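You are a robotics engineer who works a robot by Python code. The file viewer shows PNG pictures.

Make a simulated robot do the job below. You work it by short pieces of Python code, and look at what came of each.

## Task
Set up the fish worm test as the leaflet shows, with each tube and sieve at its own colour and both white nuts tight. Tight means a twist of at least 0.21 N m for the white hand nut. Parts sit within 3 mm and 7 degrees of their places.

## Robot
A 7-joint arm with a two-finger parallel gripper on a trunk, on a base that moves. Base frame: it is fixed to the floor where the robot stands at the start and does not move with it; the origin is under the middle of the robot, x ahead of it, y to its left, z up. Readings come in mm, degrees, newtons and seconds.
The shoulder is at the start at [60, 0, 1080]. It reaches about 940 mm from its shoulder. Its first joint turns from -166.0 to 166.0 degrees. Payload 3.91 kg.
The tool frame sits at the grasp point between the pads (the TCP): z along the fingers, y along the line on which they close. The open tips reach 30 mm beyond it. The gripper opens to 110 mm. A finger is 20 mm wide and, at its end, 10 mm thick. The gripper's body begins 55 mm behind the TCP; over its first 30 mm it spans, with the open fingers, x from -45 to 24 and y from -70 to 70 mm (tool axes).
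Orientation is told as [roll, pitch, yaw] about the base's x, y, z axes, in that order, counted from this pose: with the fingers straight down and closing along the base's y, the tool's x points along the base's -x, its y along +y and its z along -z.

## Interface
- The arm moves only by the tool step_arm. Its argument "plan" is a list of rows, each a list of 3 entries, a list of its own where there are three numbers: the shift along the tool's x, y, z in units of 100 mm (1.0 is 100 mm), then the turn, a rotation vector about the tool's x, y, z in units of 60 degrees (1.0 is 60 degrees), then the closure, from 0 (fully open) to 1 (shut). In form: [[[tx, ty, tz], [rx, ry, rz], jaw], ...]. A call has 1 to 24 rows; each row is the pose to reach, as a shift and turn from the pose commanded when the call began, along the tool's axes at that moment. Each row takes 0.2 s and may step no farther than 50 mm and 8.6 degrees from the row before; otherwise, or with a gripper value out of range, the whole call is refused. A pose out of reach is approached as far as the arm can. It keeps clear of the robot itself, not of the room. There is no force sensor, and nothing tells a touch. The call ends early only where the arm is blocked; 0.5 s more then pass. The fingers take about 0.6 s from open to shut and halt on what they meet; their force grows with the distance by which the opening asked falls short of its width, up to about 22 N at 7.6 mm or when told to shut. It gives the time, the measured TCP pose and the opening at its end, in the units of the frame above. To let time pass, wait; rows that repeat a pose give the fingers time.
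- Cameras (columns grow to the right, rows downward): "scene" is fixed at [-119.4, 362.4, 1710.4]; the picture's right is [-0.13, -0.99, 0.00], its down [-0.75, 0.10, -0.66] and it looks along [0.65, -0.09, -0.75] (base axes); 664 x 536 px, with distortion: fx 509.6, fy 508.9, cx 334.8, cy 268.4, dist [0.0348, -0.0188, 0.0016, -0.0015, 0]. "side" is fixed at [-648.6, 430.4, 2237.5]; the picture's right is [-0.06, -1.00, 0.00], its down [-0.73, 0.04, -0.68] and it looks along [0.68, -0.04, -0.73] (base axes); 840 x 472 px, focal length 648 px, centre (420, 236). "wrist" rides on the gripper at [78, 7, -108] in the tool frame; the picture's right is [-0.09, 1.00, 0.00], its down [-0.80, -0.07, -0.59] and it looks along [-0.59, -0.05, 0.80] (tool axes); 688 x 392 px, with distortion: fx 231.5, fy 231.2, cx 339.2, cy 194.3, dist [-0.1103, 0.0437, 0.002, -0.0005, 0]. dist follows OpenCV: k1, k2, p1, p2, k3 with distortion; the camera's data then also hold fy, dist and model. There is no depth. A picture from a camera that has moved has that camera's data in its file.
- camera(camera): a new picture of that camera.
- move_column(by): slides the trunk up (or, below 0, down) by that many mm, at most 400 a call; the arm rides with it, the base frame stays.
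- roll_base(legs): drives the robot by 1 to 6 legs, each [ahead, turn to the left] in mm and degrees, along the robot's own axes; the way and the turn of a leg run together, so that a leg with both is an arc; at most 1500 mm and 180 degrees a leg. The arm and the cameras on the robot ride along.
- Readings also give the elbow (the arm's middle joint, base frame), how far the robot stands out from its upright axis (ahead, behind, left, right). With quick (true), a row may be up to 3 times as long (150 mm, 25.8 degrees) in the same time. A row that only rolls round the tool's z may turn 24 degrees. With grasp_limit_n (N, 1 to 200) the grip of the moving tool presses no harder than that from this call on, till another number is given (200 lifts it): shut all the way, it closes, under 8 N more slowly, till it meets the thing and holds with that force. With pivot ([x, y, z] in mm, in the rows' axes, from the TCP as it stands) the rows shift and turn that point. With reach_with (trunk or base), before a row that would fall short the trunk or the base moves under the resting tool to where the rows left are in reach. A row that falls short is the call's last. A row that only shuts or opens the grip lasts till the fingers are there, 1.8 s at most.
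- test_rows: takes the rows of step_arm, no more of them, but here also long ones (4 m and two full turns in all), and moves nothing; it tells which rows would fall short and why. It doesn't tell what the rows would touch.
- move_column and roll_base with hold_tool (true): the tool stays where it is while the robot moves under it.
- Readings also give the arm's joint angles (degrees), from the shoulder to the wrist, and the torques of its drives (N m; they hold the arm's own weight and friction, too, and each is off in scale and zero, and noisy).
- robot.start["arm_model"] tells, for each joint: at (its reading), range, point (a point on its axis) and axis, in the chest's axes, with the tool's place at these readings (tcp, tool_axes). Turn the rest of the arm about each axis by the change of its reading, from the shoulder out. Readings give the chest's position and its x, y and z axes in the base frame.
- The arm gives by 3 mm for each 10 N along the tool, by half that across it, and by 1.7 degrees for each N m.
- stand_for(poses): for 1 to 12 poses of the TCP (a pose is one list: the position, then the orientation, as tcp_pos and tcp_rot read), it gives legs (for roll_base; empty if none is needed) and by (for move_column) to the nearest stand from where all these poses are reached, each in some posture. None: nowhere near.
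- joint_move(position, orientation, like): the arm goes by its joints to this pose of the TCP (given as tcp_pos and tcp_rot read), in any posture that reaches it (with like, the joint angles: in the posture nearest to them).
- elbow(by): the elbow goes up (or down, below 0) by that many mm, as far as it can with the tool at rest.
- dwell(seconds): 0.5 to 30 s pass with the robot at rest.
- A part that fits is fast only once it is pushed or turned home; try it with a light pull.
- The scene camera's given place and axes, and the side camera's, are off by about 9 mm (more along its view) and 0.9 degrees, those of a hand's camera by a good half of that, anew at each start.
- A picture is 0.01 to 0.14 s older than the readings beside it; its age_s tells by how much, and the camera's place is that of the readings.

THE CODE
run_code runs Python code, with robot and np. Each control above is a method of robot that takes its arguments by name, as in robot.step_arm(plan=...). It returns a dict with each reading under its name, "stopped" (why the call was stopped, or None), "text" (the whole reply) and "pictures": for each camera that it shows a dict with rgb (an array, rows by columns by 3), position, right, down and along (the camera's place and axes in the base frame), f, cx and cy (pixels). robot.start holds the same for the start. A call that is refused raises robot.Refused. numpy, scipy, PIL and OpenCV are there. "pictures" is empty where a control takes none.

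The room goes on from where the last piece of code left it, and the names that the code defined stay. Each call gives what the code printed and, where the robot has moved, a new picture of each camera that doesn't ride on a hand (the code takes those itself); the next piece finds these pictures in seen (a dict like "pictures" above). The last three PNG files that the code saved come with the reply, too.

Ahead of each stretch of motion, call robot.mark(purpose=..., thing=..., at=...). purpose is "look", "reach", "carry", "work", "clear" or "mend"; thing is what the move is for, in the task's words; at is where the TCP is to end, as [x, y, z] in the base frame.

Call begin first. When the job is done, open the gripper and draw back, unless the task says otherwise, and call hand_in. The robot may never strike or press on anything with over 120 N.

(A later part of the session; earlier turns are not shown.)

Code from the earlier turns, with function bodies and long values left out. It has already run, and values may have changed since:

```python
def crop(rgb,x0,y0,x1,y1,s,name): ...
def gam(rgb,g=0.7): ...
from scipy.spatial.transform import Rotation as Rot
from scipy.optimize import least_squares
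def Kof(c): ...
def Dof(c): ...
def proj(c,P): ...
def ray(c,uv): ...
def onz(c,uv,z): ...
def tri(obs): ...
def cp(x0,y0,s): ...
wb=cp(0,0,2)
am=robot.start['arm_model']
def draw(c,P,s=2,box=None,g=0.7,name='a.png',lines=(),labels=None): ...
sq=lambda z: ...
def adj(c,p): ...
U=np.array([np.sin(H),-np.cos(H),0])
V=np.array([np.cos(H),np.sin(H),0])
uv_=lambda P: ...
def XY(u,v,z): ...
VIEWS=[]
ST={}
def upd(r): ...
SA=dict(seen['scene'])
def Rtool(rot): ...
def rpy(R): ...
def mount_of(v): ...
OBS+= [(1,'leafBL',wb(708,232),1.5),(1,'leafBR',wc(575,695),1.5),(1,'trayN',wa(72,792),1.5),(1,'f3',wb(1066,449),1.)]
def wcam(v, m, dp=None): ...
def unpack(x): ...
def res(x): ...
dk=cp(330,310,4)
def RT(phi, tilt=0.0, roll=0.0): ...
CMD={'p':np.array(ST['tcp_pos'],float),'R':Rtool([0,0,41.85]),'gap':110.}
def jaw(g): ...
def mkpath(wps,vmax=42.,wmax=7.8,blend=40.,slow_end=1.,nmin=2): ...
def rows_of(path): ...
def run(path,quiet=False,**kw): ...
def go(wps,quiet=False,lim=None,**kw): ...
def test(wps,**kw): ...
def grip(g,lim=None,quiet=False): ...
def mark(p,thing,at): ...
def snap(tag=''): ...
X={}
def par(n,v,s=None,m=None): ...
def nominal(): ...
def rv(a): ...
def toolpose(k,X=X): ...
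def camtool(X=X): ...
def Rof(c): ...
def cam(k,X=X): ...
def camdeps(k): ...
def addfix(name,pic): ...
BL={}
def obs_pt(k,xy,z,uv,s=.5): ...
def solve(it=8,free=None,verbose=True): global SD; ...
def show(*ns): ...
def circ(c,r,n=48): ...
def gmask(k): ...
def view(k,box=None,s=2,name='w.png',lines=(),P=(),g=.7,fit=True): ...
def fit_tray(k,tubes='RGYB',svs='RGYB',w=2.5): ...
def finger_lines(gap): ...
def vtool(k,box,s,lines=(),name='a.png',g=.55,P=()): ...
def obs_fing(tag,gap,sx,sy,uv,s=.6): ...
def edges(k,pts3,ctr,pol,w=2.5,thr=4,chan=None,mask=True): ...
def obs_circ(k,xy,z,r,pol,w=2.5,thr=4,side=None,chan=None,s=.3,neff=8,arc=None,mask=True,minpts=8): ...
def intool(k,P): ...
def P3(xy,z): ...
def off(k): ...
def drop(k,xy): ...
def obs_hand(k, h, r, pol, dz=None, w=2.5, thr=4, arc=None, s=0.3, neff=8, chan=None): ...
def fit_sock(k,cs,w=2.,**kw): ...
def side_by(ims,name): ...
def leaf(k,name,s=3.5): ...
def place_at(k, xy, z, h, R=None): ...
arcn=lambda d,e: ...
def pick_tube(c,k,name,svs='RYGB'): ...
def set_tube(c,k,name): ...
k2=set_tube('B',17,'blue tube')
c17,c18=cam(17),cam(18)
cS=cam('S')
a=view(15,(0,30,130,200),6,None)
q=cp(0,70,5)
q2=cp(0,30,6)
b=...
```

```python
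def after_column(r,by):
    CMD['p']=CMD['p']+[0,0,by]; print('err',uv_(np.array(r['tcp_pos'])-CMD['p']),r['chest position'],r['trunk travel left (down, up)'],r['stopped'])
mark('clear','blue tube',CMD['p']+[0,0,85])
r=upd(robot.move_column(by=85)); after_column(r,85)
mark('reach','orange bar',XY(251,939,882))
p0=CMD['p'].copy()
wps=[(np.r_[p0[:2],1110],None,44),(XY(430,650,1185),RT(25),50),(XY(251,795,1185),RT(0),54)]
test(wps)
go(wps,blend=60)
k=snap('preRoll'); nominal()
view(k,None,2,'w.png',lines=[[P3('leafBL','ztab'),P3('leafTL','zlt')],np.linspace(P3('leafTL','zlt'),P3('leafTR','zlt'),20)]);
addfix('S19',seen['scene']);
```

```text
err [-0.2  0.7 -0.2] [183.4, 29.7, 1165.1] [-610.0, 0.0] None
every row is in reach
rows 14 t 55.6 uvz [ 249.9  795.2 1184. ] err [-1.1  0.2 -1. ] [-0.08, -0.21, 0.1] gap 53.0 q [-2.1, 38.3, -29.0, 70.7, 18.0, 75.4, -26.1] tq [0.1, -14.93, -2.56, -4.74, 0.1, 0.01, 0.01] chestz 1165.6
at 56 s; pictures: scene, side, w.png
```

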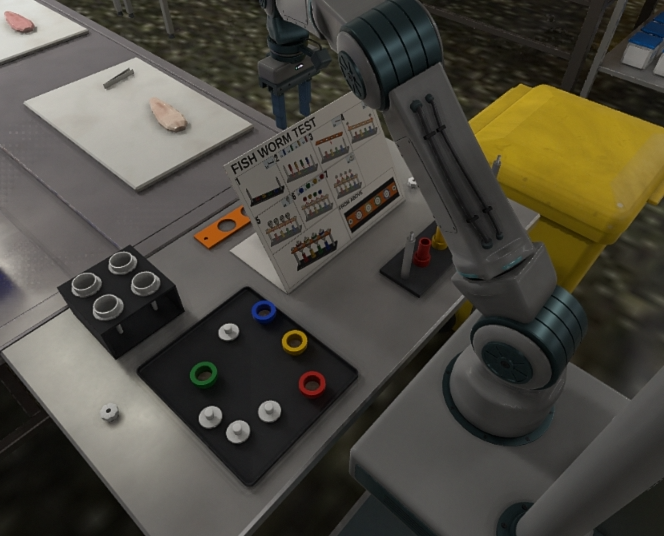

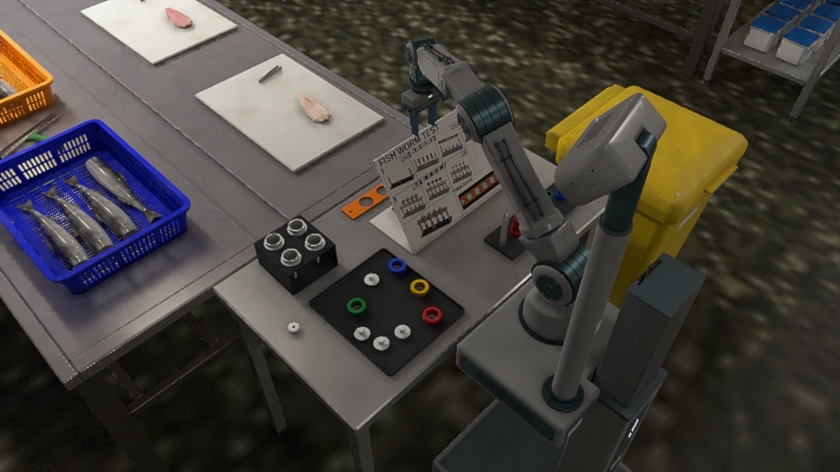

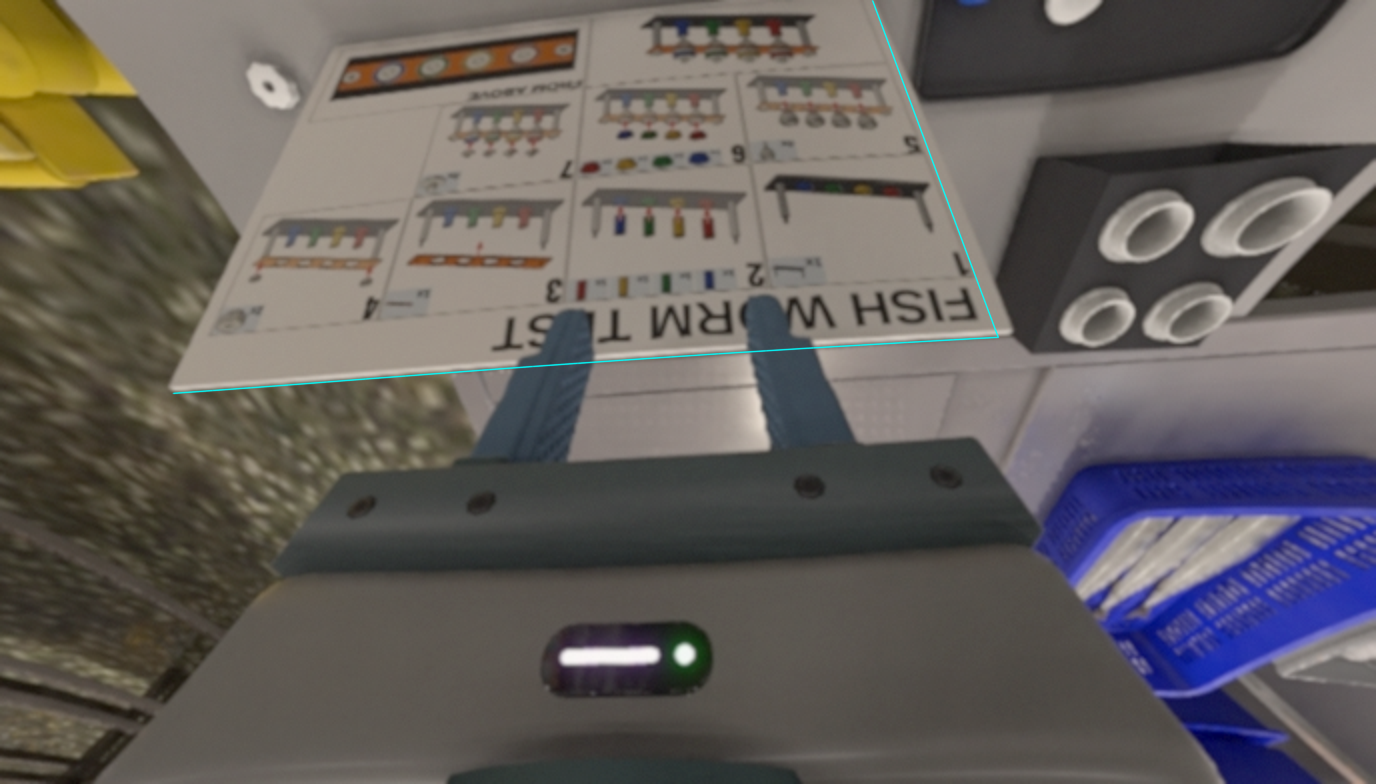

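```python
obs_pt(19,'leafTL','zlt',wb(1013,333),1.); obs_pt(19,'leafTR','zlt',wb(171,388),1.); obs_pt(19,'leafBR','ztab',wb(333,47),1.2); obs_pt(19,'nut2','znut',wb(270,88),.8)
solve(); show('leafTL','leafTR','zlt','ztab','nut2','znut')
AP=np.array(am['point']); AX=np.array(am['axis']); AX=AX/np.linalg.norm(AX,axis=1)[:,None]; Q0=np.array(am['at'])
def fk(q,chest,head):
    T=np.eye(4); T[:3,:3]=rv([0,0,head]); T[:3,3]=chest; P=[];A=[]
    for i in range(7):
        P.append(T[:3,:3]@AP[i]+T[:3,3]); A.append(T[:3,:3]@AX[i])
        M=np.eye(4); M[:3,:3]=rv(AX[i]*(q[i]-Q0[i])); M[:3,3]=AP[i]-M[:3,:3]@AP[i]; T=T@M
    return np.array(P),np.array(A),T[:3,:3]@np.array(am['tcp'])+T[:3,3],T[:3,:3]@np.array(am['tool_axes']).T
def ik(p,R,chest,head,q3,q0):
    def f(q):
        _,_,t,Rr=fk(q,chest,head); return np.r_[t-p,Rot.from_matrix(Rr@R.T).as_rotvec()*300,(q[2]-q3)]
    s=least_squares(f,q0); return s.x,s.cost
edge=np.linspace(P3('leafTL','zlt'),P3('leafTR','zlt'),200)
def clear(q,chest,head):
    P,A,t,_=fk(q,chest,head); w=P[5]; ax=-A[4]; side=np.cross(ax,[0,0,1]); side=A[3]; up=np.cross(side,ax); up*=np.sign(up[2])
    d=edge-w; a=d@ax; s=d@side; h=-(d@up)
    m=np.abs(s)<38
    return h[m].min().round(1),np.hypot(s,h).min().round(1),a[np.hypot(s,h).argmin()].round()
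chest=np.array(ST['chest position']); q=np.array(ST['joint angles'])
P,A,t,Rr=fk(q,chest,41.8); print(t,ST['tcp_pos'],uv_(P[3]),uv_(np.array(ST['elbow'])))
for adv in (120,150,170,190):
    for q3 in (-25,-12,0):
        qq,c=ik(XY(251,939,881),RT(0),chest+adv*V,41.8,q3,q); print(adv,q3,qq,round(c,2),clear(qq,chest+adv*V,41.8))
# forearm outline check
L=[]
w=P[5]; ax=-A[4]; side=A[3]; up=np.cross(side,ax)
vv=VIEWS[11]; P,A,t,Rr=fk(vv['q'],vv['chest'],41.8)
P,A,t,Rr=fk(np.array([1.2,9.7,-1.8,109.5,0.3,60.8,-3.1]),np.array([183.3,29.5,1080]),41.8)
w=P[5]; ax=-A[4]; side=A[3]; up=np.cross(side,ax)
L=[[w+ax*a+side*s+up*h for s,h in((35,40),(35,-40),(-35,-40),(-35,40),(35,40))] for a in (0,50,100,150)]
addfix('SA',SA); view('SA',(250,30,450,200),6,'a.png',lines=L);
```

```text
cost 312.5 step 0.01 mount [-1.12, 2.78, 0.21, 0.05, -0.1, -0.41] [0.37, 0.16, 0.75, 0.05, 0.06, 0.06]
  leafTL [683.12, 482.35] uv [94.29, 830.92] sd [1.0, 2.44]
  leafTR [960.27, 169.87] uv [511.97, 829.97] sd [4.03, 2.0]
  zlt [1113.49] sd [2.52]
  ztab [851.24] sd [2.24]
  nut2 [907.04, 38.56] uv [574.61, 702.88] sd [1.58, 1.06]
  znut [864.89] sd [1.26]
[ 760.8  342.6 1184.9] [760.0, 342.4, 1184.0] [ 108.1  478.5 1443.4] [ 107.6  478.8 1441.5]
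120 -25 [ -0.2  64.5 -25.   74.7  31.1  47.5 -33.3] 0.0 (np.float64(57.3), np.float64(61.5), np.float64(102.0))
120 -12 [  7.2  62.3 -12.   74.7  15.2  44.5 -23.7] 0.0 (np.float64(60.8), np.float64(62.1), np.float64(97.0))
120 0 [ 14.2  61.6  -0.   74.8  -0.   43.6 -14.1] 0.0 (np.float64(55.2), np.float64(60.9), np.float64(95.0))
150 -25 [ -0.9  61.1 -25.   82.9  32.7  43.3 -36.8] 0.0 (np.float64(67.4), np.float64(69.9), np.float64(96.0))
150 -12 [  7.2  58.8 -12.   82.9  16.1  40.  -25.9] 0.0 (np.float64(67.5), np.float64(70.0), np.float64(91.0))
150 0 [ 14.9  58.1   0.   82.9  -0.   39.  -14.8] 0.0 (np.float64(62.4), np.float64(68.5), np.float64(90.0))
170 -25 [ -1.2  59.1 -25.   87.9  33.8  40.6 -39.2] 0.0 (np.float64(73.6), np.float64(75.0), np.float64(91.0))
170 -12 [  7.3  56.7 -12.   87.9  16.7  37.1 -27.4] 0.0 (np.float64(71.3), np.float64(74.6), np.float64(87.0))
170 0 [ 15.4  56.   -0.   87.9  -0.   36.1 -15.3] 0.0 (np.float64(66.5), np.float64(72.9), np.float64(86.0))
190 -25 [ -1.3  57.3 -25.   92.6  35.2  38.1 -41.7] 0.0 (np.float64(79.4), np.float64(79.6), np.float64(86.0))
190 -12 [  7.5  54.8 -12.   92.6  17.5  34.4 -29. ] 0.0 (np.float64(74.8), np.float64(78.9), np.float64(82.0))
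190 0 [ 16.   54.1  -0.   92.6  -0.   33.3 -15.9] 0.0 (np.float64(70.6), np.float64(77.0), np.float64(82.0))
at 56 s; pictures: a.png
```

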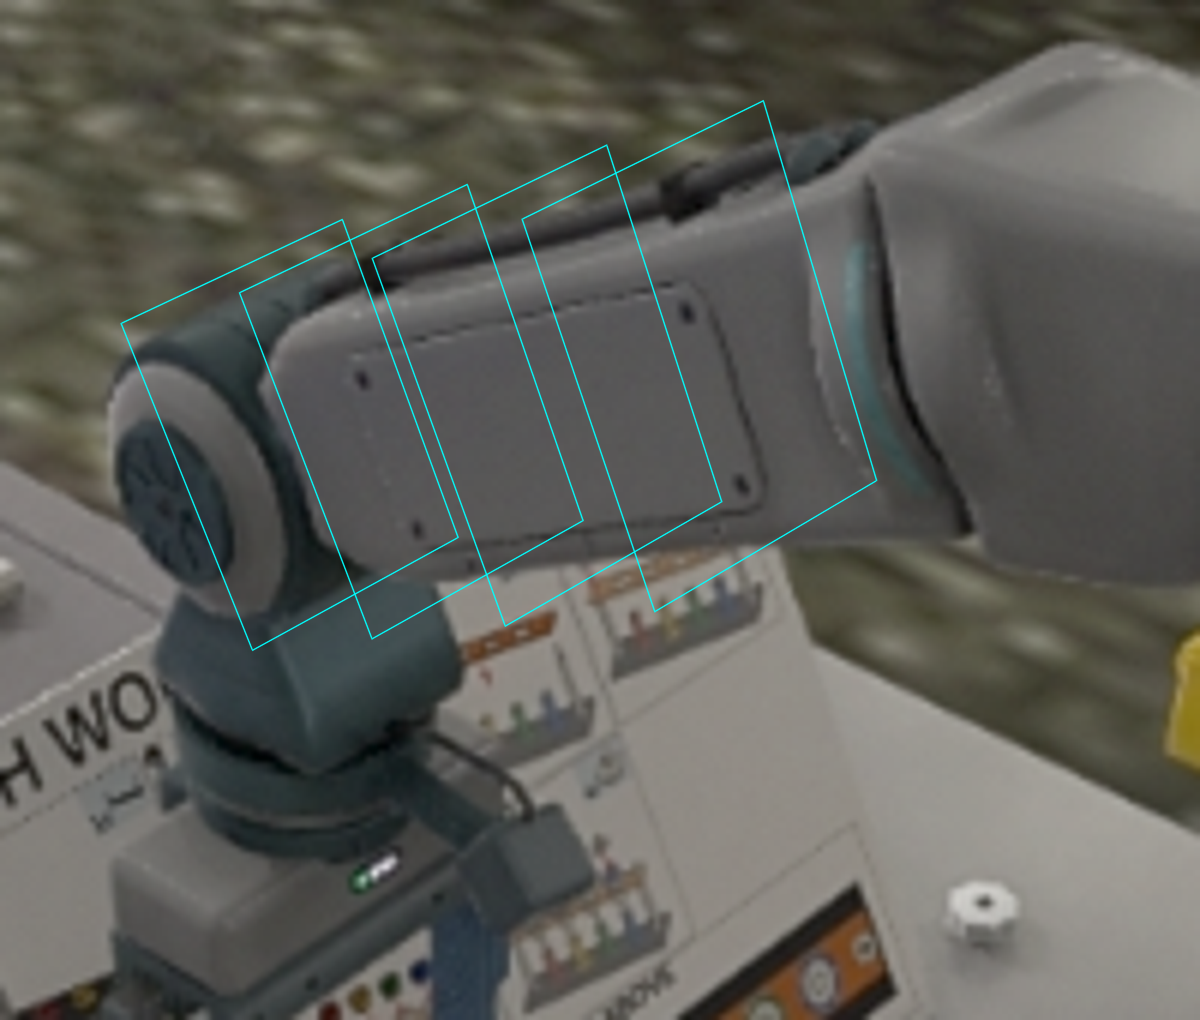

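```python
def roll(legs):
    h0=np.degrees(np.arctan2(ST['chest axes'][0][1],ST['chest axes'][0][0]))
    r=upd(robot.roll_base(legs=legs)); h1=np.degrees(np.arctan2(ST['chest axes'][0][1],ST['chest axes'][0][0]))
    CMD['R']=rv([0,0,h1-h0])@CMD['R']; CMD['p']=np.r_[r['tcp_pos'][:2],CMD['p'][2]]
    print('stopped',r['stopped'],'t',r['clock'],'chest',uv_(np.array(r['chest position'])),'head',round(h0,2),round(h1,2),'tcp',uv_(np.array(r['tcp_pos'])),r['tcp_rot'])
    if r['stopped']: print(r['text']); raise RuntimeError('base')
    return r
roll([[150,0]])
print(np.round(rpy(CMD['R']),2))
wps=[(XY(251,961,1130),RT(-.7)),(XY(251,961,1000),None),(XY(251,948,975),None)]
test(wps)
go(wps,blend=30)
k=snap('overBar'); nominal()
print(clear(np.array(ST['joint angles']),np.array(ST['chest position']),41.8))
view(k,None,2,'w.png',lines=[circ(P3('barbig','zbar')+i*72*U,23) for i in range(4)]);
```

```text
stopped None t 57.2 chest [  99.3  305.5 1165.5] head 41.87 41.87 tcp [ 250.3  945.3 1182.9] [-0.2, 0.0, 41.8]
[ 0.   0.  41.7]
every row is in reach
rows 7 t 59.0 uvz [251.3 946.  973.4] err [ 0.3 -2.  -1.6] [0.0, 0.0, 0.5] gap 53.0 q [-0.2, 52.0, -24.1, 82.2, 24.4, 50.9, -30.7] tq [0.38, -16.04, -3.18, -4.3, 0.03, 0.02, 0.03] chestz 1165.9
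(np.float64(124.4), np.float64(126.5), np.float64(41.0))
at 59 s; pictures: scene, side, w.png
```

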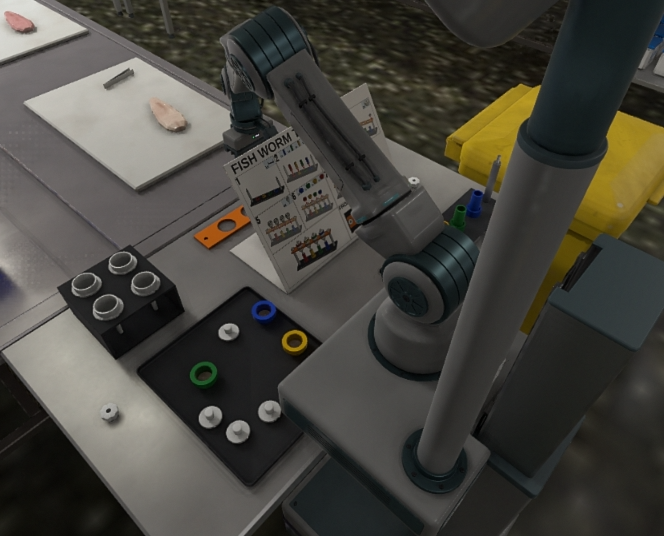

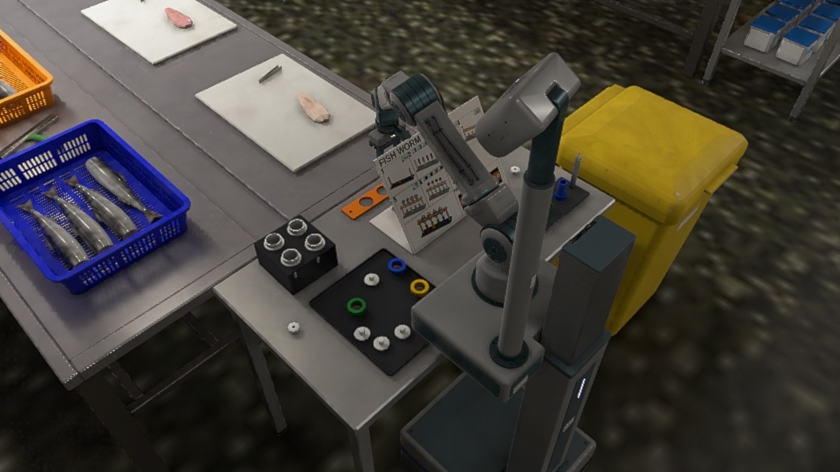

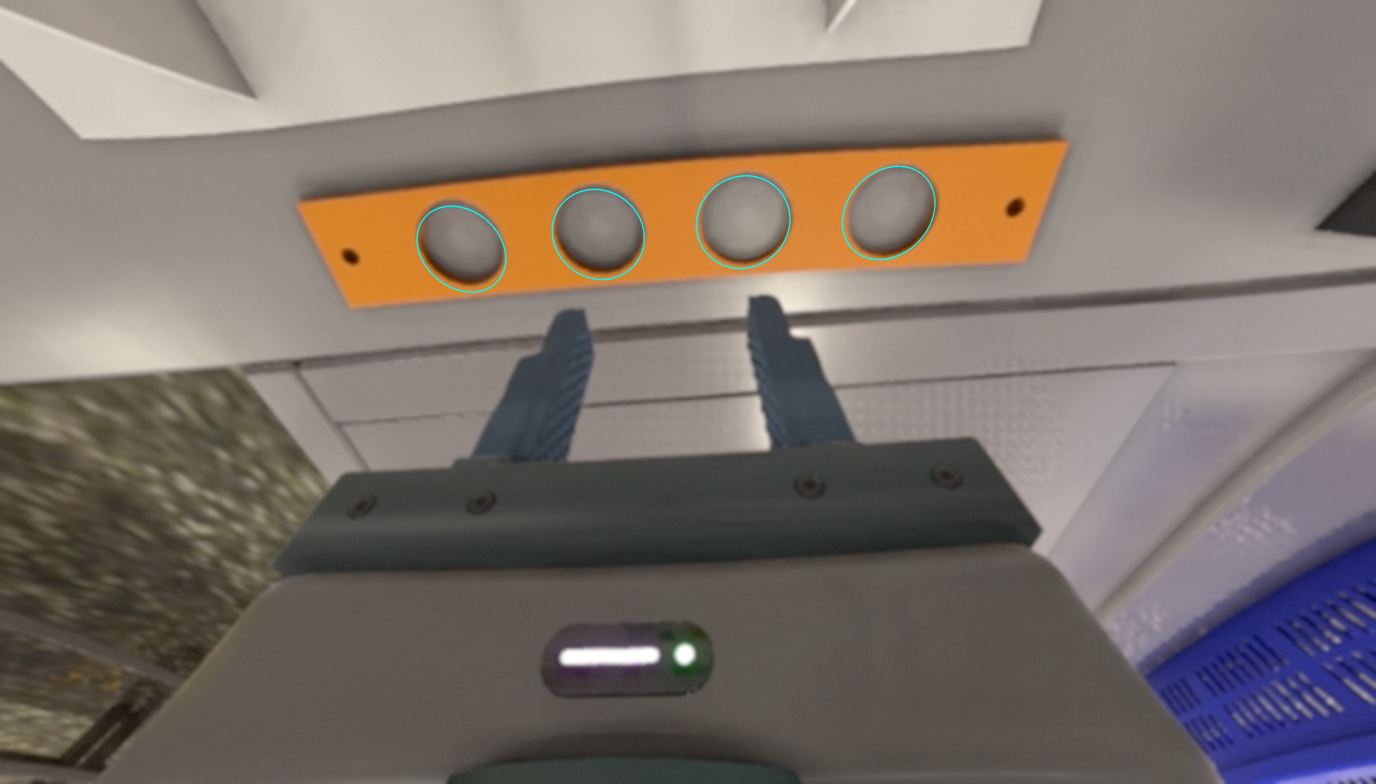

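```python
d=(X['barbig2']-X['barbig']); d/=np.linalg.norm(d)
par('barbig3',X['barbig']+144*d); par('barbig4',X['barbig']+216*d); par('barhole2',X['barhole']+340*d); par('rsm',4.5)
obs_pt(20,'barhole','zbar',wb(1015,208),.6); obs_pt(20,'barhole2','zbar',wb(350,257),.6); obs_pt(20,'barc1','zbar',wb(1025,261),.8); obs_pt(20,'barc2','zbar',wb(1068,141),.8); obs_pt(20,'leafFoot','zfoot',wb(1028,44),.8)
solve()
def fit_bar(k,w):
    for n in ('barbig','barbig2','barbig3','barbig4'): obs_circ(k,n,'zbar','rbig',1,w,chan=[1,0,-1])
    for n in ('barhole','barhole2'): obs_circ(k,n,'zbar','rsm',1,min(w,2),chan=[1,0,0],neff=4)
for w in (3.5,1.5): fit_bar(20,w); solve()
show('barhole','barbig','barbig2','barbig3','barbig4','barhole2','zbar','zbarb','rbig','rsm','zfoot')
def barpose():
    Pn=np.array([X[n] for n in ('barhole','barbig','barbig2','barbig3','barbig4','barhole2')]); c=Pn.mean(0); d=np.linalg.svd(Pn-c)[2][0]; d*=np.sign(d@U[:2])
    return c,np.degrees(np.arctan2(d@V[:2],d@U[:2]))
c,ang=barpose(); print(uv_(np.r_[c,0]),ang)
eR=Rot.from_matrix(toolpose(20)[1]@VIEWS[20]['cmdR'].T).as_rotvec(degrees=True); print(eR,off(20))
go([(np.r_[c,X['zbar'][0]+50]-off(20)*.8,RT(ang-.25))])
k=snap('hoverBar'); nominal()
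for w in (3,1.5): fit_bar(k,w); solve()
show('barhole','barhole2','zbar','zbarb','rbig','rsm')
c,ang=barpose(); print(uv_(np.r_[c,0]),ang,intool(k,np.r_[c,X['zbar']]),intool(k,P3('barhole','zbar')),intool(k,P3('barhole2','zbar')),off(k))
print(clear(np.array(ST['joint angles']),np.array(ST['chest position']),41.8))
view(k,(80,40,640,240),2.6,'w.png');
```

```text
cost 315.3 step 0.01 mount [-1.12, 2.81, 0.25, 0.06, -0.1, -0.42] [0.37, 0.16, 0.74, 0.05, 0.06, 0.05]
cost 324.4 step 0.005 mount [-1.16, 2.79, 0.24, 0.05, -0.08, -0.42] [0.37, 0.15, 0.74, 0.04, 0.06, 0.05]
cost 324.2 step 0.005 mount [-1.16, 2.79, 0.24, 0.05, -0.08, -0.42] [0.37, 0.15, 0.74, 0.04, 0.06, 0.05]
  barhole [754.88, 565.19] uv [80.17, 939.6] sd [0.56, 0.53]
  barbig [795.81, 518.38] uv [142.36, 939.03] sd [0.57, 0.47]
  barbig2 [843.23, 463.98] uv [214.52, 938.24] sd [0.62, 0.48]
  barbig3 [890.5, 409.81] uv [286.41, 937.5] sd [0.7, 0.51]
  barbig4 [937.8, 355.58] uv [358.36, 936.74] sd [0.81, 0.58]
  barhole2 [978.63, 308.84] uv [420.42, 936.13] sd [0.93, 0.67]
  zbar [855.26] sd [0.91]
  zbarb [848.23] sd [1.05]
  rbig [22.98] sd [0.08]
  rsm [5.13] sd [0.12]
  zfoot [850.5] sd [0.98]
[250.4 937.9   0. ] -0.5912520128771872
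[ 0.  -0.   0.5] [-1.  -1.7 -1.6]
rows 2 t 59.8 uvz [249.1 938.6 905.9] err [-0.8 -0.8 -0.6] [-0.14, 0.01, 0.04] gap 53.0 q [1.1, 57.6, -21.4, 83.5, 26.2, 43.9, -31.6] tq [-0.22, -16.58, -3.04, -3.44, 0.04, 0.0, 0.0] chestz 1165.9
cost 336.8 step 0.007 mount [-1.22, 2.8, 0.17, 0.06, -0.07, -0.41] [0.37, 0.14, 0.74, 0.04, 0.06, 0.05]
cost 336.9 step 0.009 mount [-1.23, 2.8, 0.17, 0.06, -0.07, -0.41] [0.37, 0.14, 0.74, 0.04, 0.06, 0.05]
  barhole [754.24, 565.06] uv [79.85, 939.04] sd [0.43, 0.48]
  barhole2 [977.66, 308.56] uv [419.98, 935.22] sd [0.74, 0.53]
  zbar [855.85] sd [0.87]
  zbarb [848.82] sd [1.01]
  rbig [22.92] sd [0.07]
  rsm [5.08] sd [0.08]
[250.  937.1   0. ] -0.644527107341586 [ 1.5 -0.8 49.3] [  1.8 169.3  49. ] [   1.2 -170.8   49.6] [-1.1  0.2 -1.4]
(np.float64(81.1), np.float64(82.3), np.float64(75.0))
at 60 s; pictures: scene, side, w.png
```

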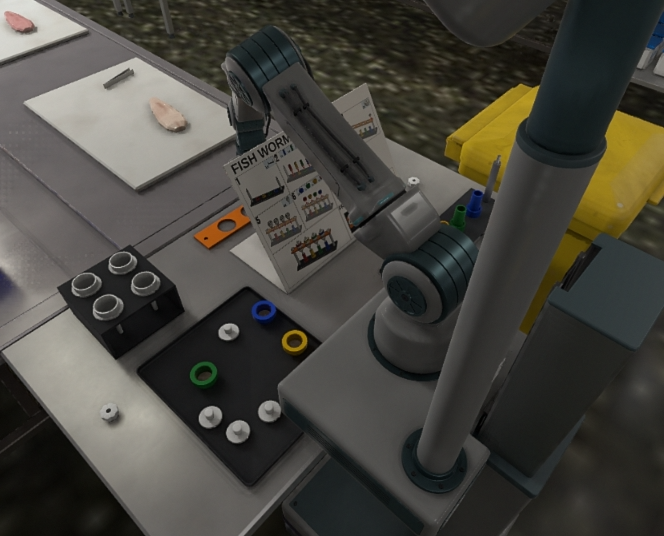

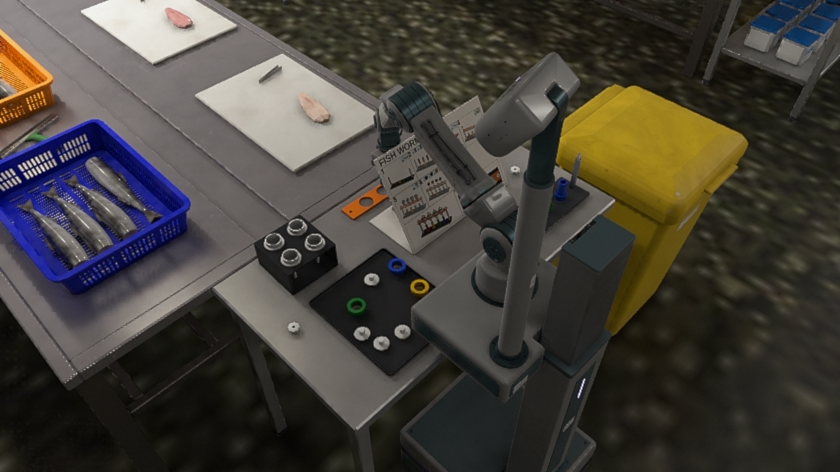

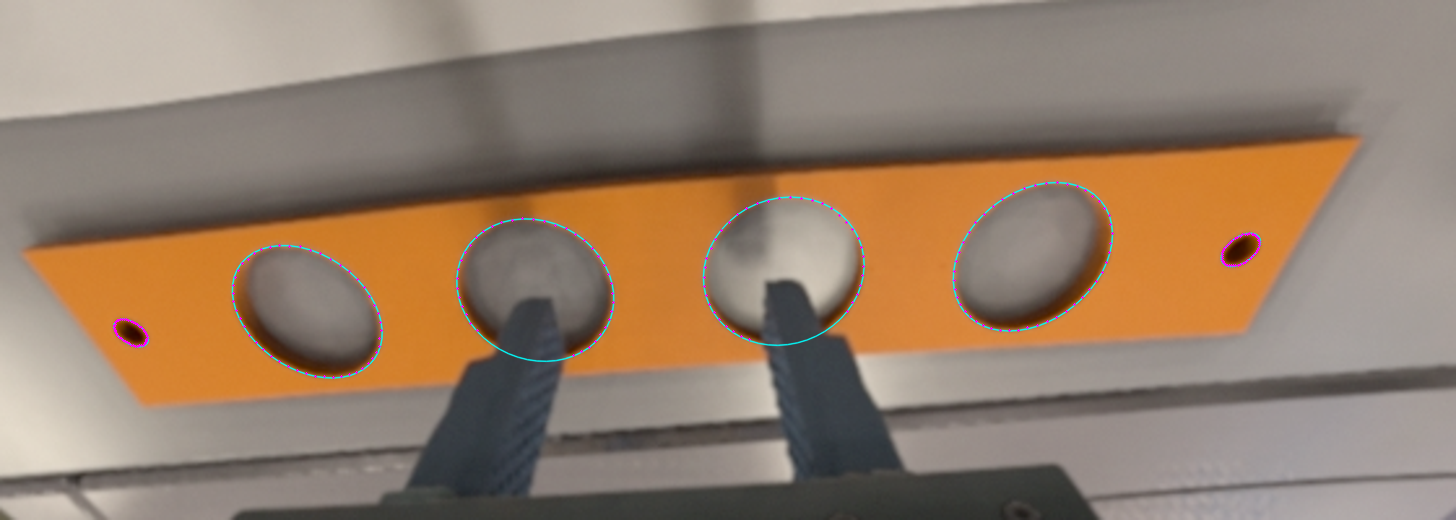

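```python
tg=CMD['p']+CMD['R']@np.array([1.3,-.7,25.3])
mark('reach','orange bar',tg)
go([(tg,None,48)],vmax=14)
grip(21)
k=snap('gripBar'); nominal(); print(k,toolpose(k)[0],off(k))
print(clear(np.array(ST['joint angles']),np.array(ST['chest position']),41.8))
view(k,(40,60,680,260),2.4,'w.png',lines=[circ(P3(n,'zbar'),23) for n in ('barbig','barbig2','barbig3','barbig4')]+[circ(P3(n,'zbar'),5) for n in ('barhole','barhole2')]);
```

```text
rows 2 t 60.5 uvz [251.2 937.1 880.1] err [ 0.6 -1.  -1.1] [-0.08, -0.07, 0.04] gap 47.8 q [2.0, 60.1, -20.3, 83.0, 26.7, 41.7, -32.1] tq [0.47, -16.38, -2.91, -3.52, 0.12, 0.0, -0.05] chestz 1165.9
rows 1 t 61.6 uvz [250.9 936.9 880. ] err [ 0.3 -1.2 -1.2] [-0.08, -0.07, 0.04] gap 26.2 q [2.0, 60.1, -20.2, 83.1, 26.7, 41.6, -32.1] tq [-0.36, -15.93, -2.86, -3.79, -0.01, 0.15, 0.13] chestz 1165.9
22 [866.7 435.6 879.9] [-0.4 -1.4 -1.3]
(np.float64(67.6), np.float64(68.3), np.float64(92.0))
at 62 s; pictures: scene, side, w.png
```

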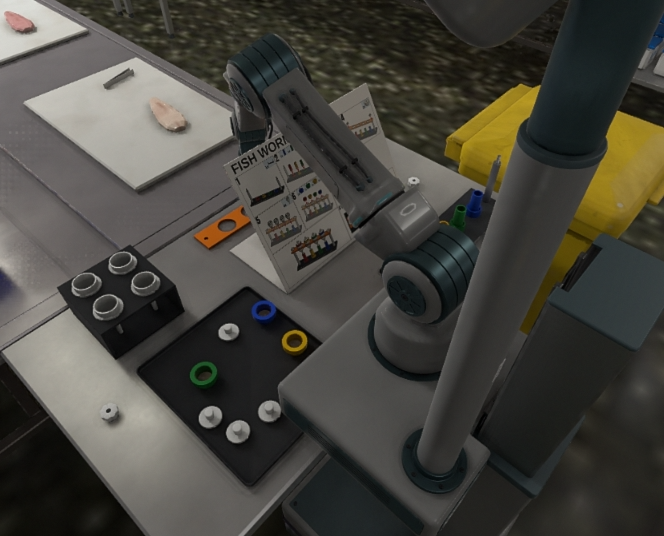

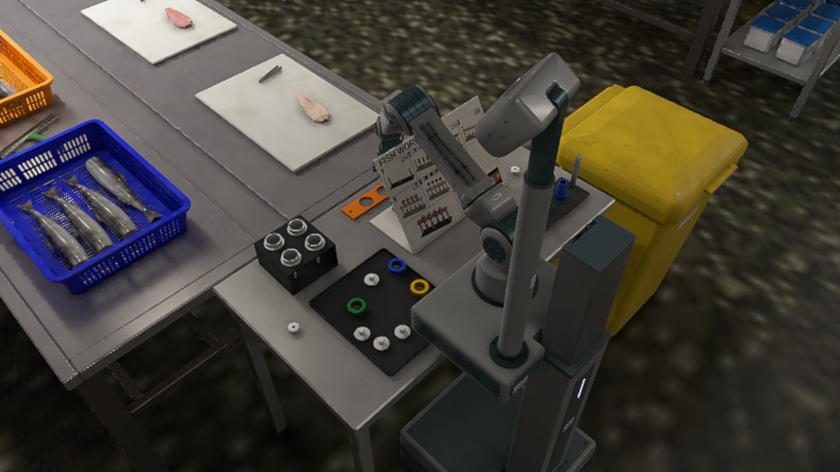

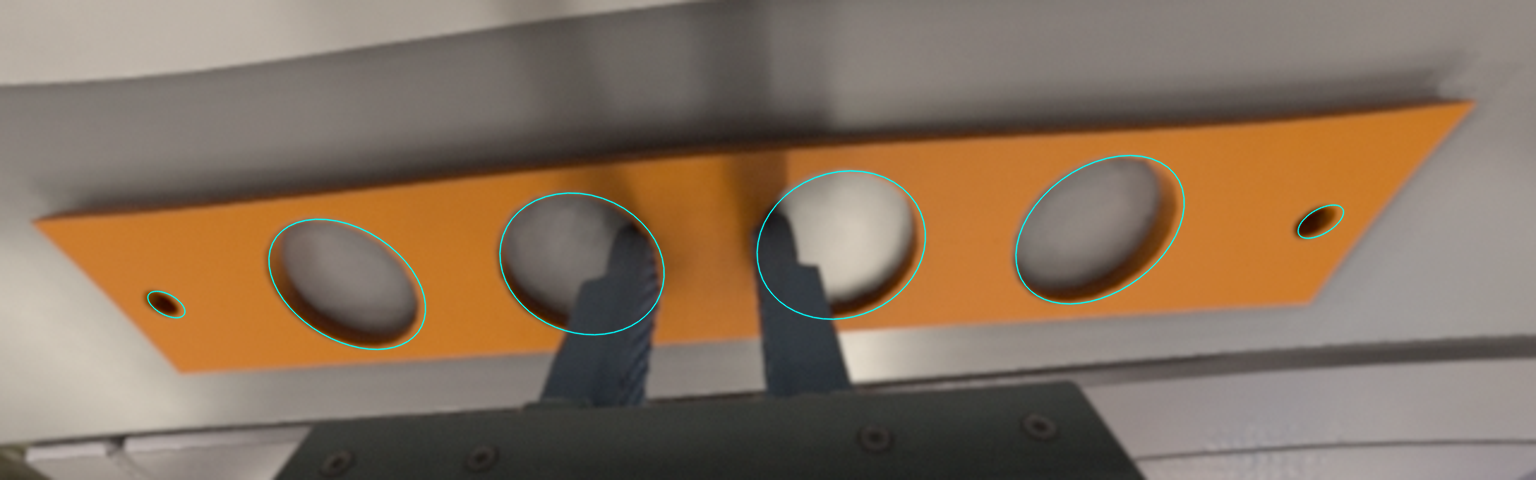

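```python
mark('carry','orange bar',XY(465.5,522,1010))
p0=CMD['p'].copy()
path=[(p0,CMD['R'],16.)]; CMD['gap']=16.
path+=mkpath([(p0+[0,0,35],None),(p0+V*22+[0,0,90],None)],vmax=25,blend=20)
run(path)
k=snap('liftBar'); nominal()
def barhand_init():
    par('bh',[0,0,24,0,0,0],[20,20,20,10,10,10])
BY=[170,108,36,-36,-108,-170]
def bar_pts(X,b='bh'): return np.array([[0,y,0] for y in BY])@rv(X[b][3:]).T+X[b][:3]
def obs_barhand(k,b='bh',w=2.5,which=range(6)):
    p,R=toolpose(k); n=48; a=np.linspace(0,2*np.pi,n+1)[:-1]; dirs=np.c_[np.cos(a),np.sin(a),0*a]
    for i in which:
        rn='rsm' if i in(0,5) else 'rbig'
        f=lambda X,d,i=i,rn=rn:(np.array([0,BY[i],0])+d*X[rn][0])@rv(X[b][3:]).T+X[b][:3]
        Pt=f(X,dirs); C=bar_pts(X,b)[i]
        e,nn,ok=[t[1:-1] for t in edges(k,np.r_[Pt[-1:],Pt,Pt[:1]]@R.T+p,R@C+p,1,min(w,2) if i in (0,5) else w,4,[1,0,0] if i in(0,5) else [1,0,-1])]
        if ok.sum()<8: continue
        BL[('b',k,i)]=(['m',b,rn,'eb'],lambda X,f=f,d=dirs[ok],e=e[ok],nn=nn[ok]:(((proj(camtool(X),f(X,d))-e)*nn).sum(1)-X['eb'])/.3,(4 if i in(0,5) else 8)/n)
def bar_lines(k,b='bh'):
    p,R=toolpose(k); return [(circ([0,y,0],5 if abs(y)>150 else 23)@rv(X[b][3:]).T+X[b][:3])@R.T+p for y in BY]
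barhand_init(); par('bh0',X['bh'],[20,20,20,10,10,10])
for w in (4,2,1.5): obs_barhand(22,'bh0',w); obs_barhand(k,'bh',w); solve(free=['bh','bh0'],verbose=False)
show('bh0','bh')
view(k,(40,60,680,260),2.4,'w.png',lines=bar_lines(k));
```

```text
rows 6 t 63.3 uvz [250.1 958.3 970.9] err [-0.5 -1.7 -0.3] [-0.14, 0.01, 0.04] gap 26.1 q [-0.1, 54.0, -24.2, 78.7, 24.6, 52.5, -29.3] tq [-0.08, -16.52, -3.39, -4.33, -0.02, -0.04, 0.07] chestz 1165.1
  bh0 [-0.09, -0.02, 24.18, -0.11, -0.2, -0.07] sd [0.06, 0.1, 0.07, 0.05, 0.32, 0.04]
  bh [-0.21, -0.1, 24.17, -0.13, 0.09, -0.1] sd [0.07, 0.11, 0.07, 0.05, 0.33, 0.04]
at 63 s; pictures: scene, side, w.png
```

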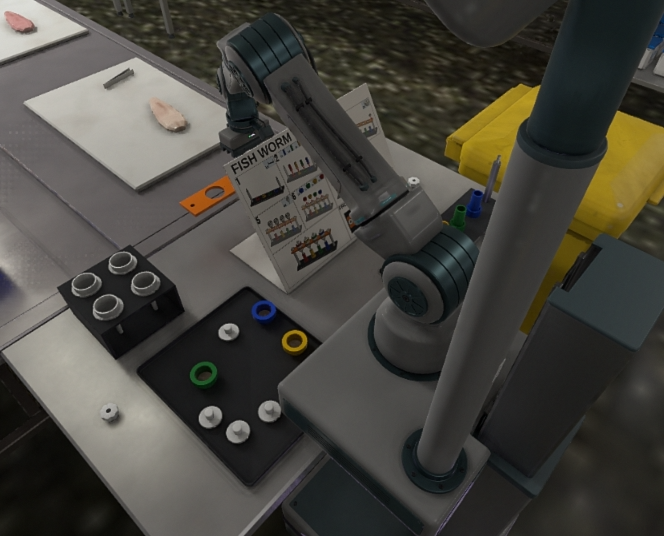

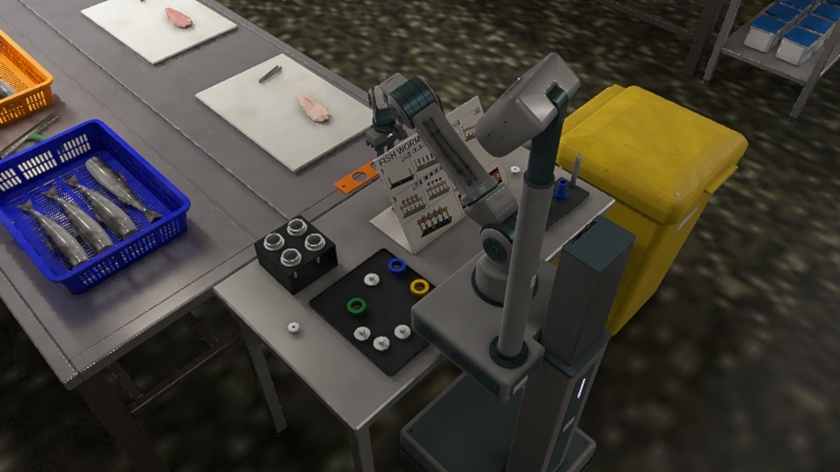

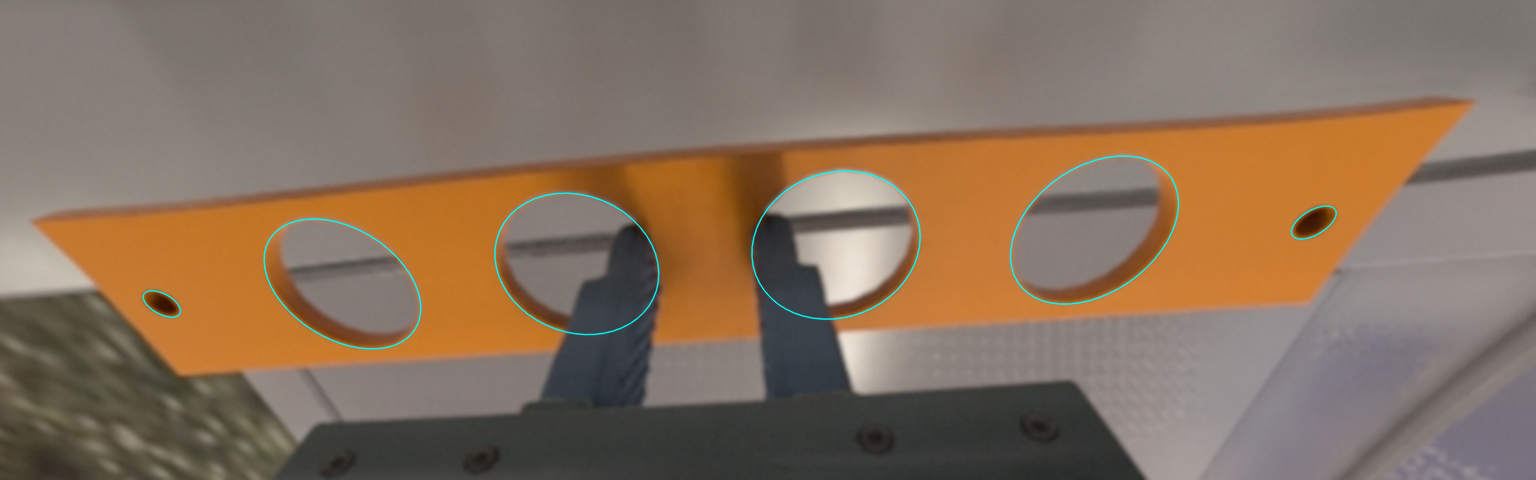

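```python
p0=CMD['p'].copy()
go([(np.r_[p0[:2],1188],None),(np.r_[p0[:2],1188]-V*50,None)],vmax=36,blend=35)
roll([[-80,0]])
pc=(X['post1top']+X['post2top'])/2; d=X['post2top']-X['post1top']; ang=np.degrees(np.arctan2(d@V[:2],d@U[:2])); print(uv_(np.r_[pc,0]),ang,np.linalg.norm(d))
wps=[(XY(330,700,1188),RT(ang)),(np.r_[pc,1120],None),(np.r_[pc,1062],None)]
test(wps)
go(wps,vmax=36,blend=50)
k=snap('overPosts'); nominal()
for w in (2,1.5): obs_barhand(k,'bh',w); solve(free=['bh'],verbose=False)
show('bh')
view(k,(40,40,680,260),2.4,'w.png',lines=bar_lines(k)+[circ(P3(n,z),r) for n in('post1top','post2top') for z,r in(('zsh',9),('zpost',4))]);
```

```text
rows 9 t 65.6 uvz [ 250.9  909.  1187.6] err [ 0.3 -1.1 -0.4] [-0.08, -0.07, 0.04] gap 26.1 q [-3.9, 32.6, -30.0, 79.9, 16.4, 71.8, -26.4] tq [0.28, -13.51, -2.95, -5.22, -0.02, 0.14, 0.1] chestz 1165.1
stopped None t 67.1 chest [  98.5  225.2 1164.6] head 41.82 41.92 tcp [ 248.8  830.6 1186.4] [-0.2, 0.1, 41.0]
[465.5 522.5   0. ] 0.6330541090949712 341.0224518176693
every row is in reach
rows 13 t 70.1 uvz [ 467.8  520.5 1061.8] err [ 2.3 -2.  -0.2] [0.07, -0.07, -0.23] gap 26.1 q [28.6, 25.6, -35.1, 116.7, 21.1, 43.8, -76.7] tq [-0.43, -11.02, -2.61, -4.0, -0.07, 0.05, 0.09] chestz 1164.7
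  bh [-0.14, -0.04, 24.23, -0.13, -0.08, -0.09] sd [0.05, 0.08, 0.05, 0.03, 0.23, 0.03]
at 70 s; pictures: scene, side, w.png
```

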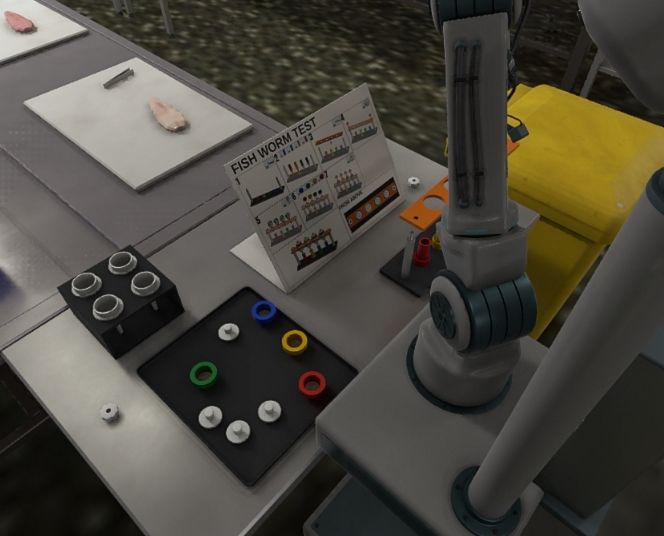

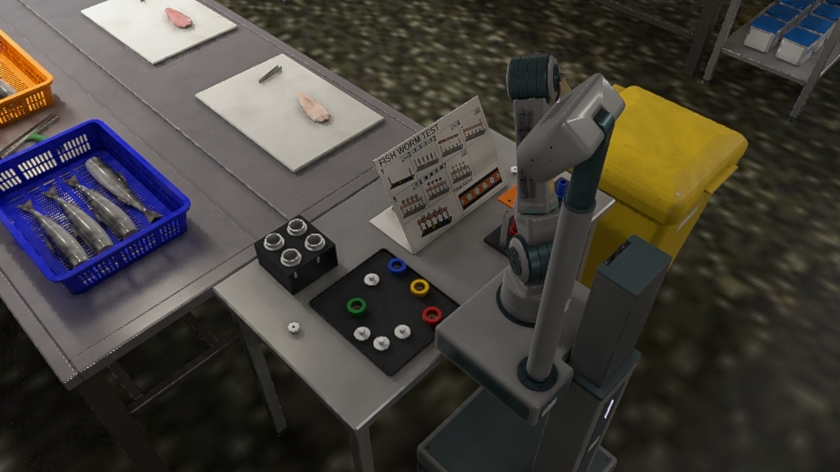

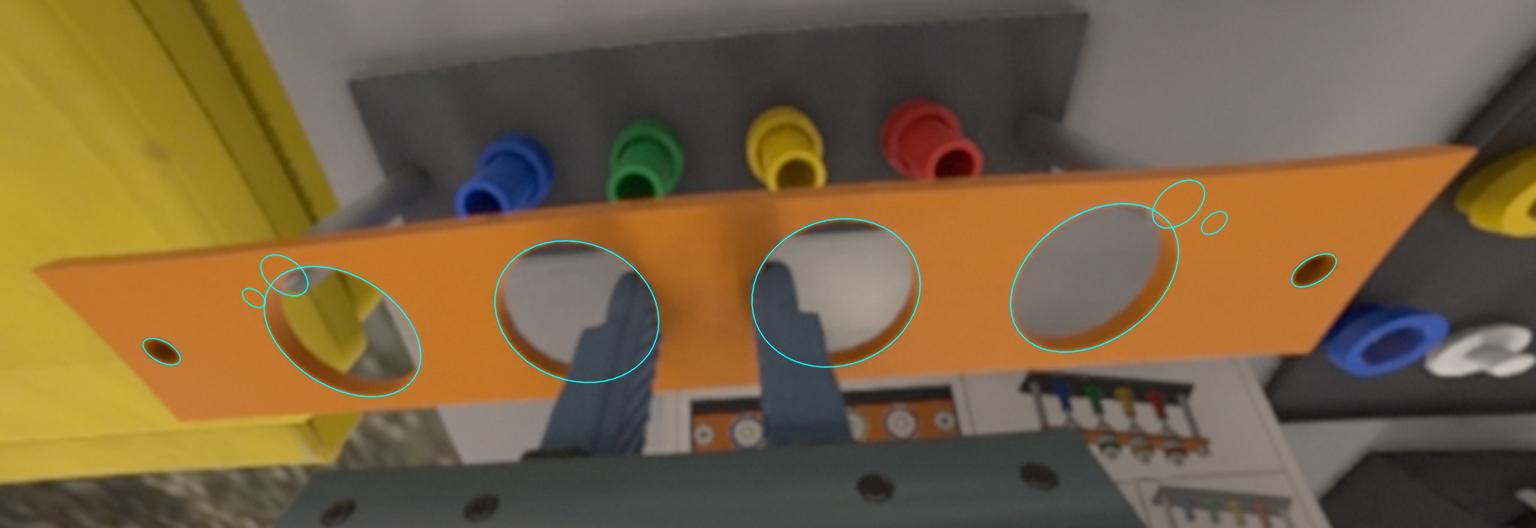

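```python
par('stand',[pc[0],pc[1],ang])
def stand_xy(X,s): 
    a=np.radians(X['stand'][2]); return X['stand'][:2]+s*(np.cos(a)*U[:2]+np.sin(a)*V[:2])
SOFF={'post1top':-170,'sockR':-108,'sockY':-36,'sockG':36,'sockB':108,'post2top':170}
for n,s in SOFF.items(): BL['rig'+n]=(['stand',n],lambda X,n=n,s=s:(X[n]-stand_xy(X,s))/.1)
CH={'R':[1,-.5,-.5],'Y':[.5,.5,-1],'G':[-.5,1,-.5],'B':[-.5,-.5,1]}
for c in 'RYGB': par('in'+c,X['sock'+c])
par('zin',924.5); par('rstud',3.6); par('zsb',X['zbase'])
def fit_stand(k,tubes,socks,w=2.):
    for c in tubes: obs_circ(k,'in'+c,'zin','rti',1,w,side='near' if k>=24 else None)
    for c in socks: obs_circ(k,'sock'+c,'zsb','rsko',-1,w,chan=CH[c],arc=lambda d,e,c=c:(d[:,:2]@((cam(k)['position']-P3('sock'+c,0))[:2]/np.linalg.norm((cam(k)['position']-P3('sock'+c,0))[:2])))>.25,thr=6)
pv=cp(40,40,2.4)
par('baseC3',X['baseC2']+376*U[:2])
for k,n,uv in [(24,'baseC2',pv(1088,13)),(24,'baseC3',pv(348,82)),(9,'baseC2',wb(1143,80)),(9,'baseC3',wb(364,156)),(13,'baseC2',wb(984,97)),(13,'baseC3',wb(238,175)),(14,'baseC2',wb(1098,102)),(14,'baseC3',wb(68,199)),(10,'baseC3',wb(259,186)),(17,'baseC3',wb(670,11))]: obs_pt(k,n,'zbase',uv,.8)
obs_pt(18,'post2top','zsh',wb(402,279),1.); obs_pt(17,'post2top','zsh',wb(531,182),.7)
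solve()
for w in (3,1.5):
    fit_stand(9,'R','RYGB',w); fit_stand(10,'R','RYGB',w); fit_stand(13,'RG','RYGB',w); fit_stand(14,'RG','RYGB',w); fit_stand(18,'','B',w); fit_stand(24,'RYGB','RYGB',w); fit_sock(6,'',w)
    solve()
show('stand','post1top','post2top','zsh','zpost','zin','zsb','zbase','inR','inY','inG','inB','v24')
L=lambda:[circ(P3(n,z),r) for n in('post1top','post2top') for z,r in(('zsh',9),('zpost',4))]
side_by([view(18,(135,95,255,205),5,None,lines=L()),view(6,(380,70,500,180),5,None,lines=L()),view(5,(350,40,440,130),6,None,lines=L())],'a.png')
side_by([view(13,(0,165,90,225),6,None,lines=L()),view(13,(510,130,580,190),6,None,lines=L()),view(9,(115,160,185,220),6,None,lines=L())],'b.png')
view(24,(170,40,510,150),4.5,'c.png');
```

```text
cost 394.4 step 0.008 mount [-1.58, 2.88, 0.41, 0.09, -0.02, -0.39] [0.28, 0.13, 0.66, 0.04, 0.05, 0.04]
cost 465.0 step 0.015 mount [-1.59, 2.85, 0.37, 0.08, -0.01, -0.41] [0.28, 0.13, 0.66, 0.03, 0.05, 0.04]
cost 445.6 step 0.009 mount [-1.59, 2.87, 0.37, 0.08, -0.01, -0.41] [0.28, 0.13, 0.66, 0.03, 0.05, 0.04]
  stand [699.86, 0.15, 0.47] sd [0.23, 0.21, 0.06]
  post1top [585.69, 126.14] uv [295.44, 521.22] sd [0.26, 0.23]
  post2top [814.03, -125.86] uv [635.49, 524.06] sd [0.3, 0.27]
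  zsh [979.63] sd [0.87]
  zpost [997.69] sd [1.03]
  zin [924.29] sd [0.75]
  zsb [862.1] sd [0.72]
  zbase [861.05] sd [0.84]
  inR [627.79, 79.33] uv [358.4, 521.51] sd [0.24, 0.31]
  inY [675.36, 26.82] uv [429.25, 522.09] sd [0.34, 0.34]
  inG [724.09, -26.02] uv [501.11, 523.33] sd [0.31, 0.23]
  inB [772.26, -79.23] uv [572.88, 523.89] sd [0.47, 0.39]
  v24 [-0.36, -0.11, 0.27, -0.02, 0.03, 0.0] sd [0.26, 0.26, 0.39, 0.06, 0.06, 0.05]
at 70 s; pictures: a.png, b.png, c.png
```

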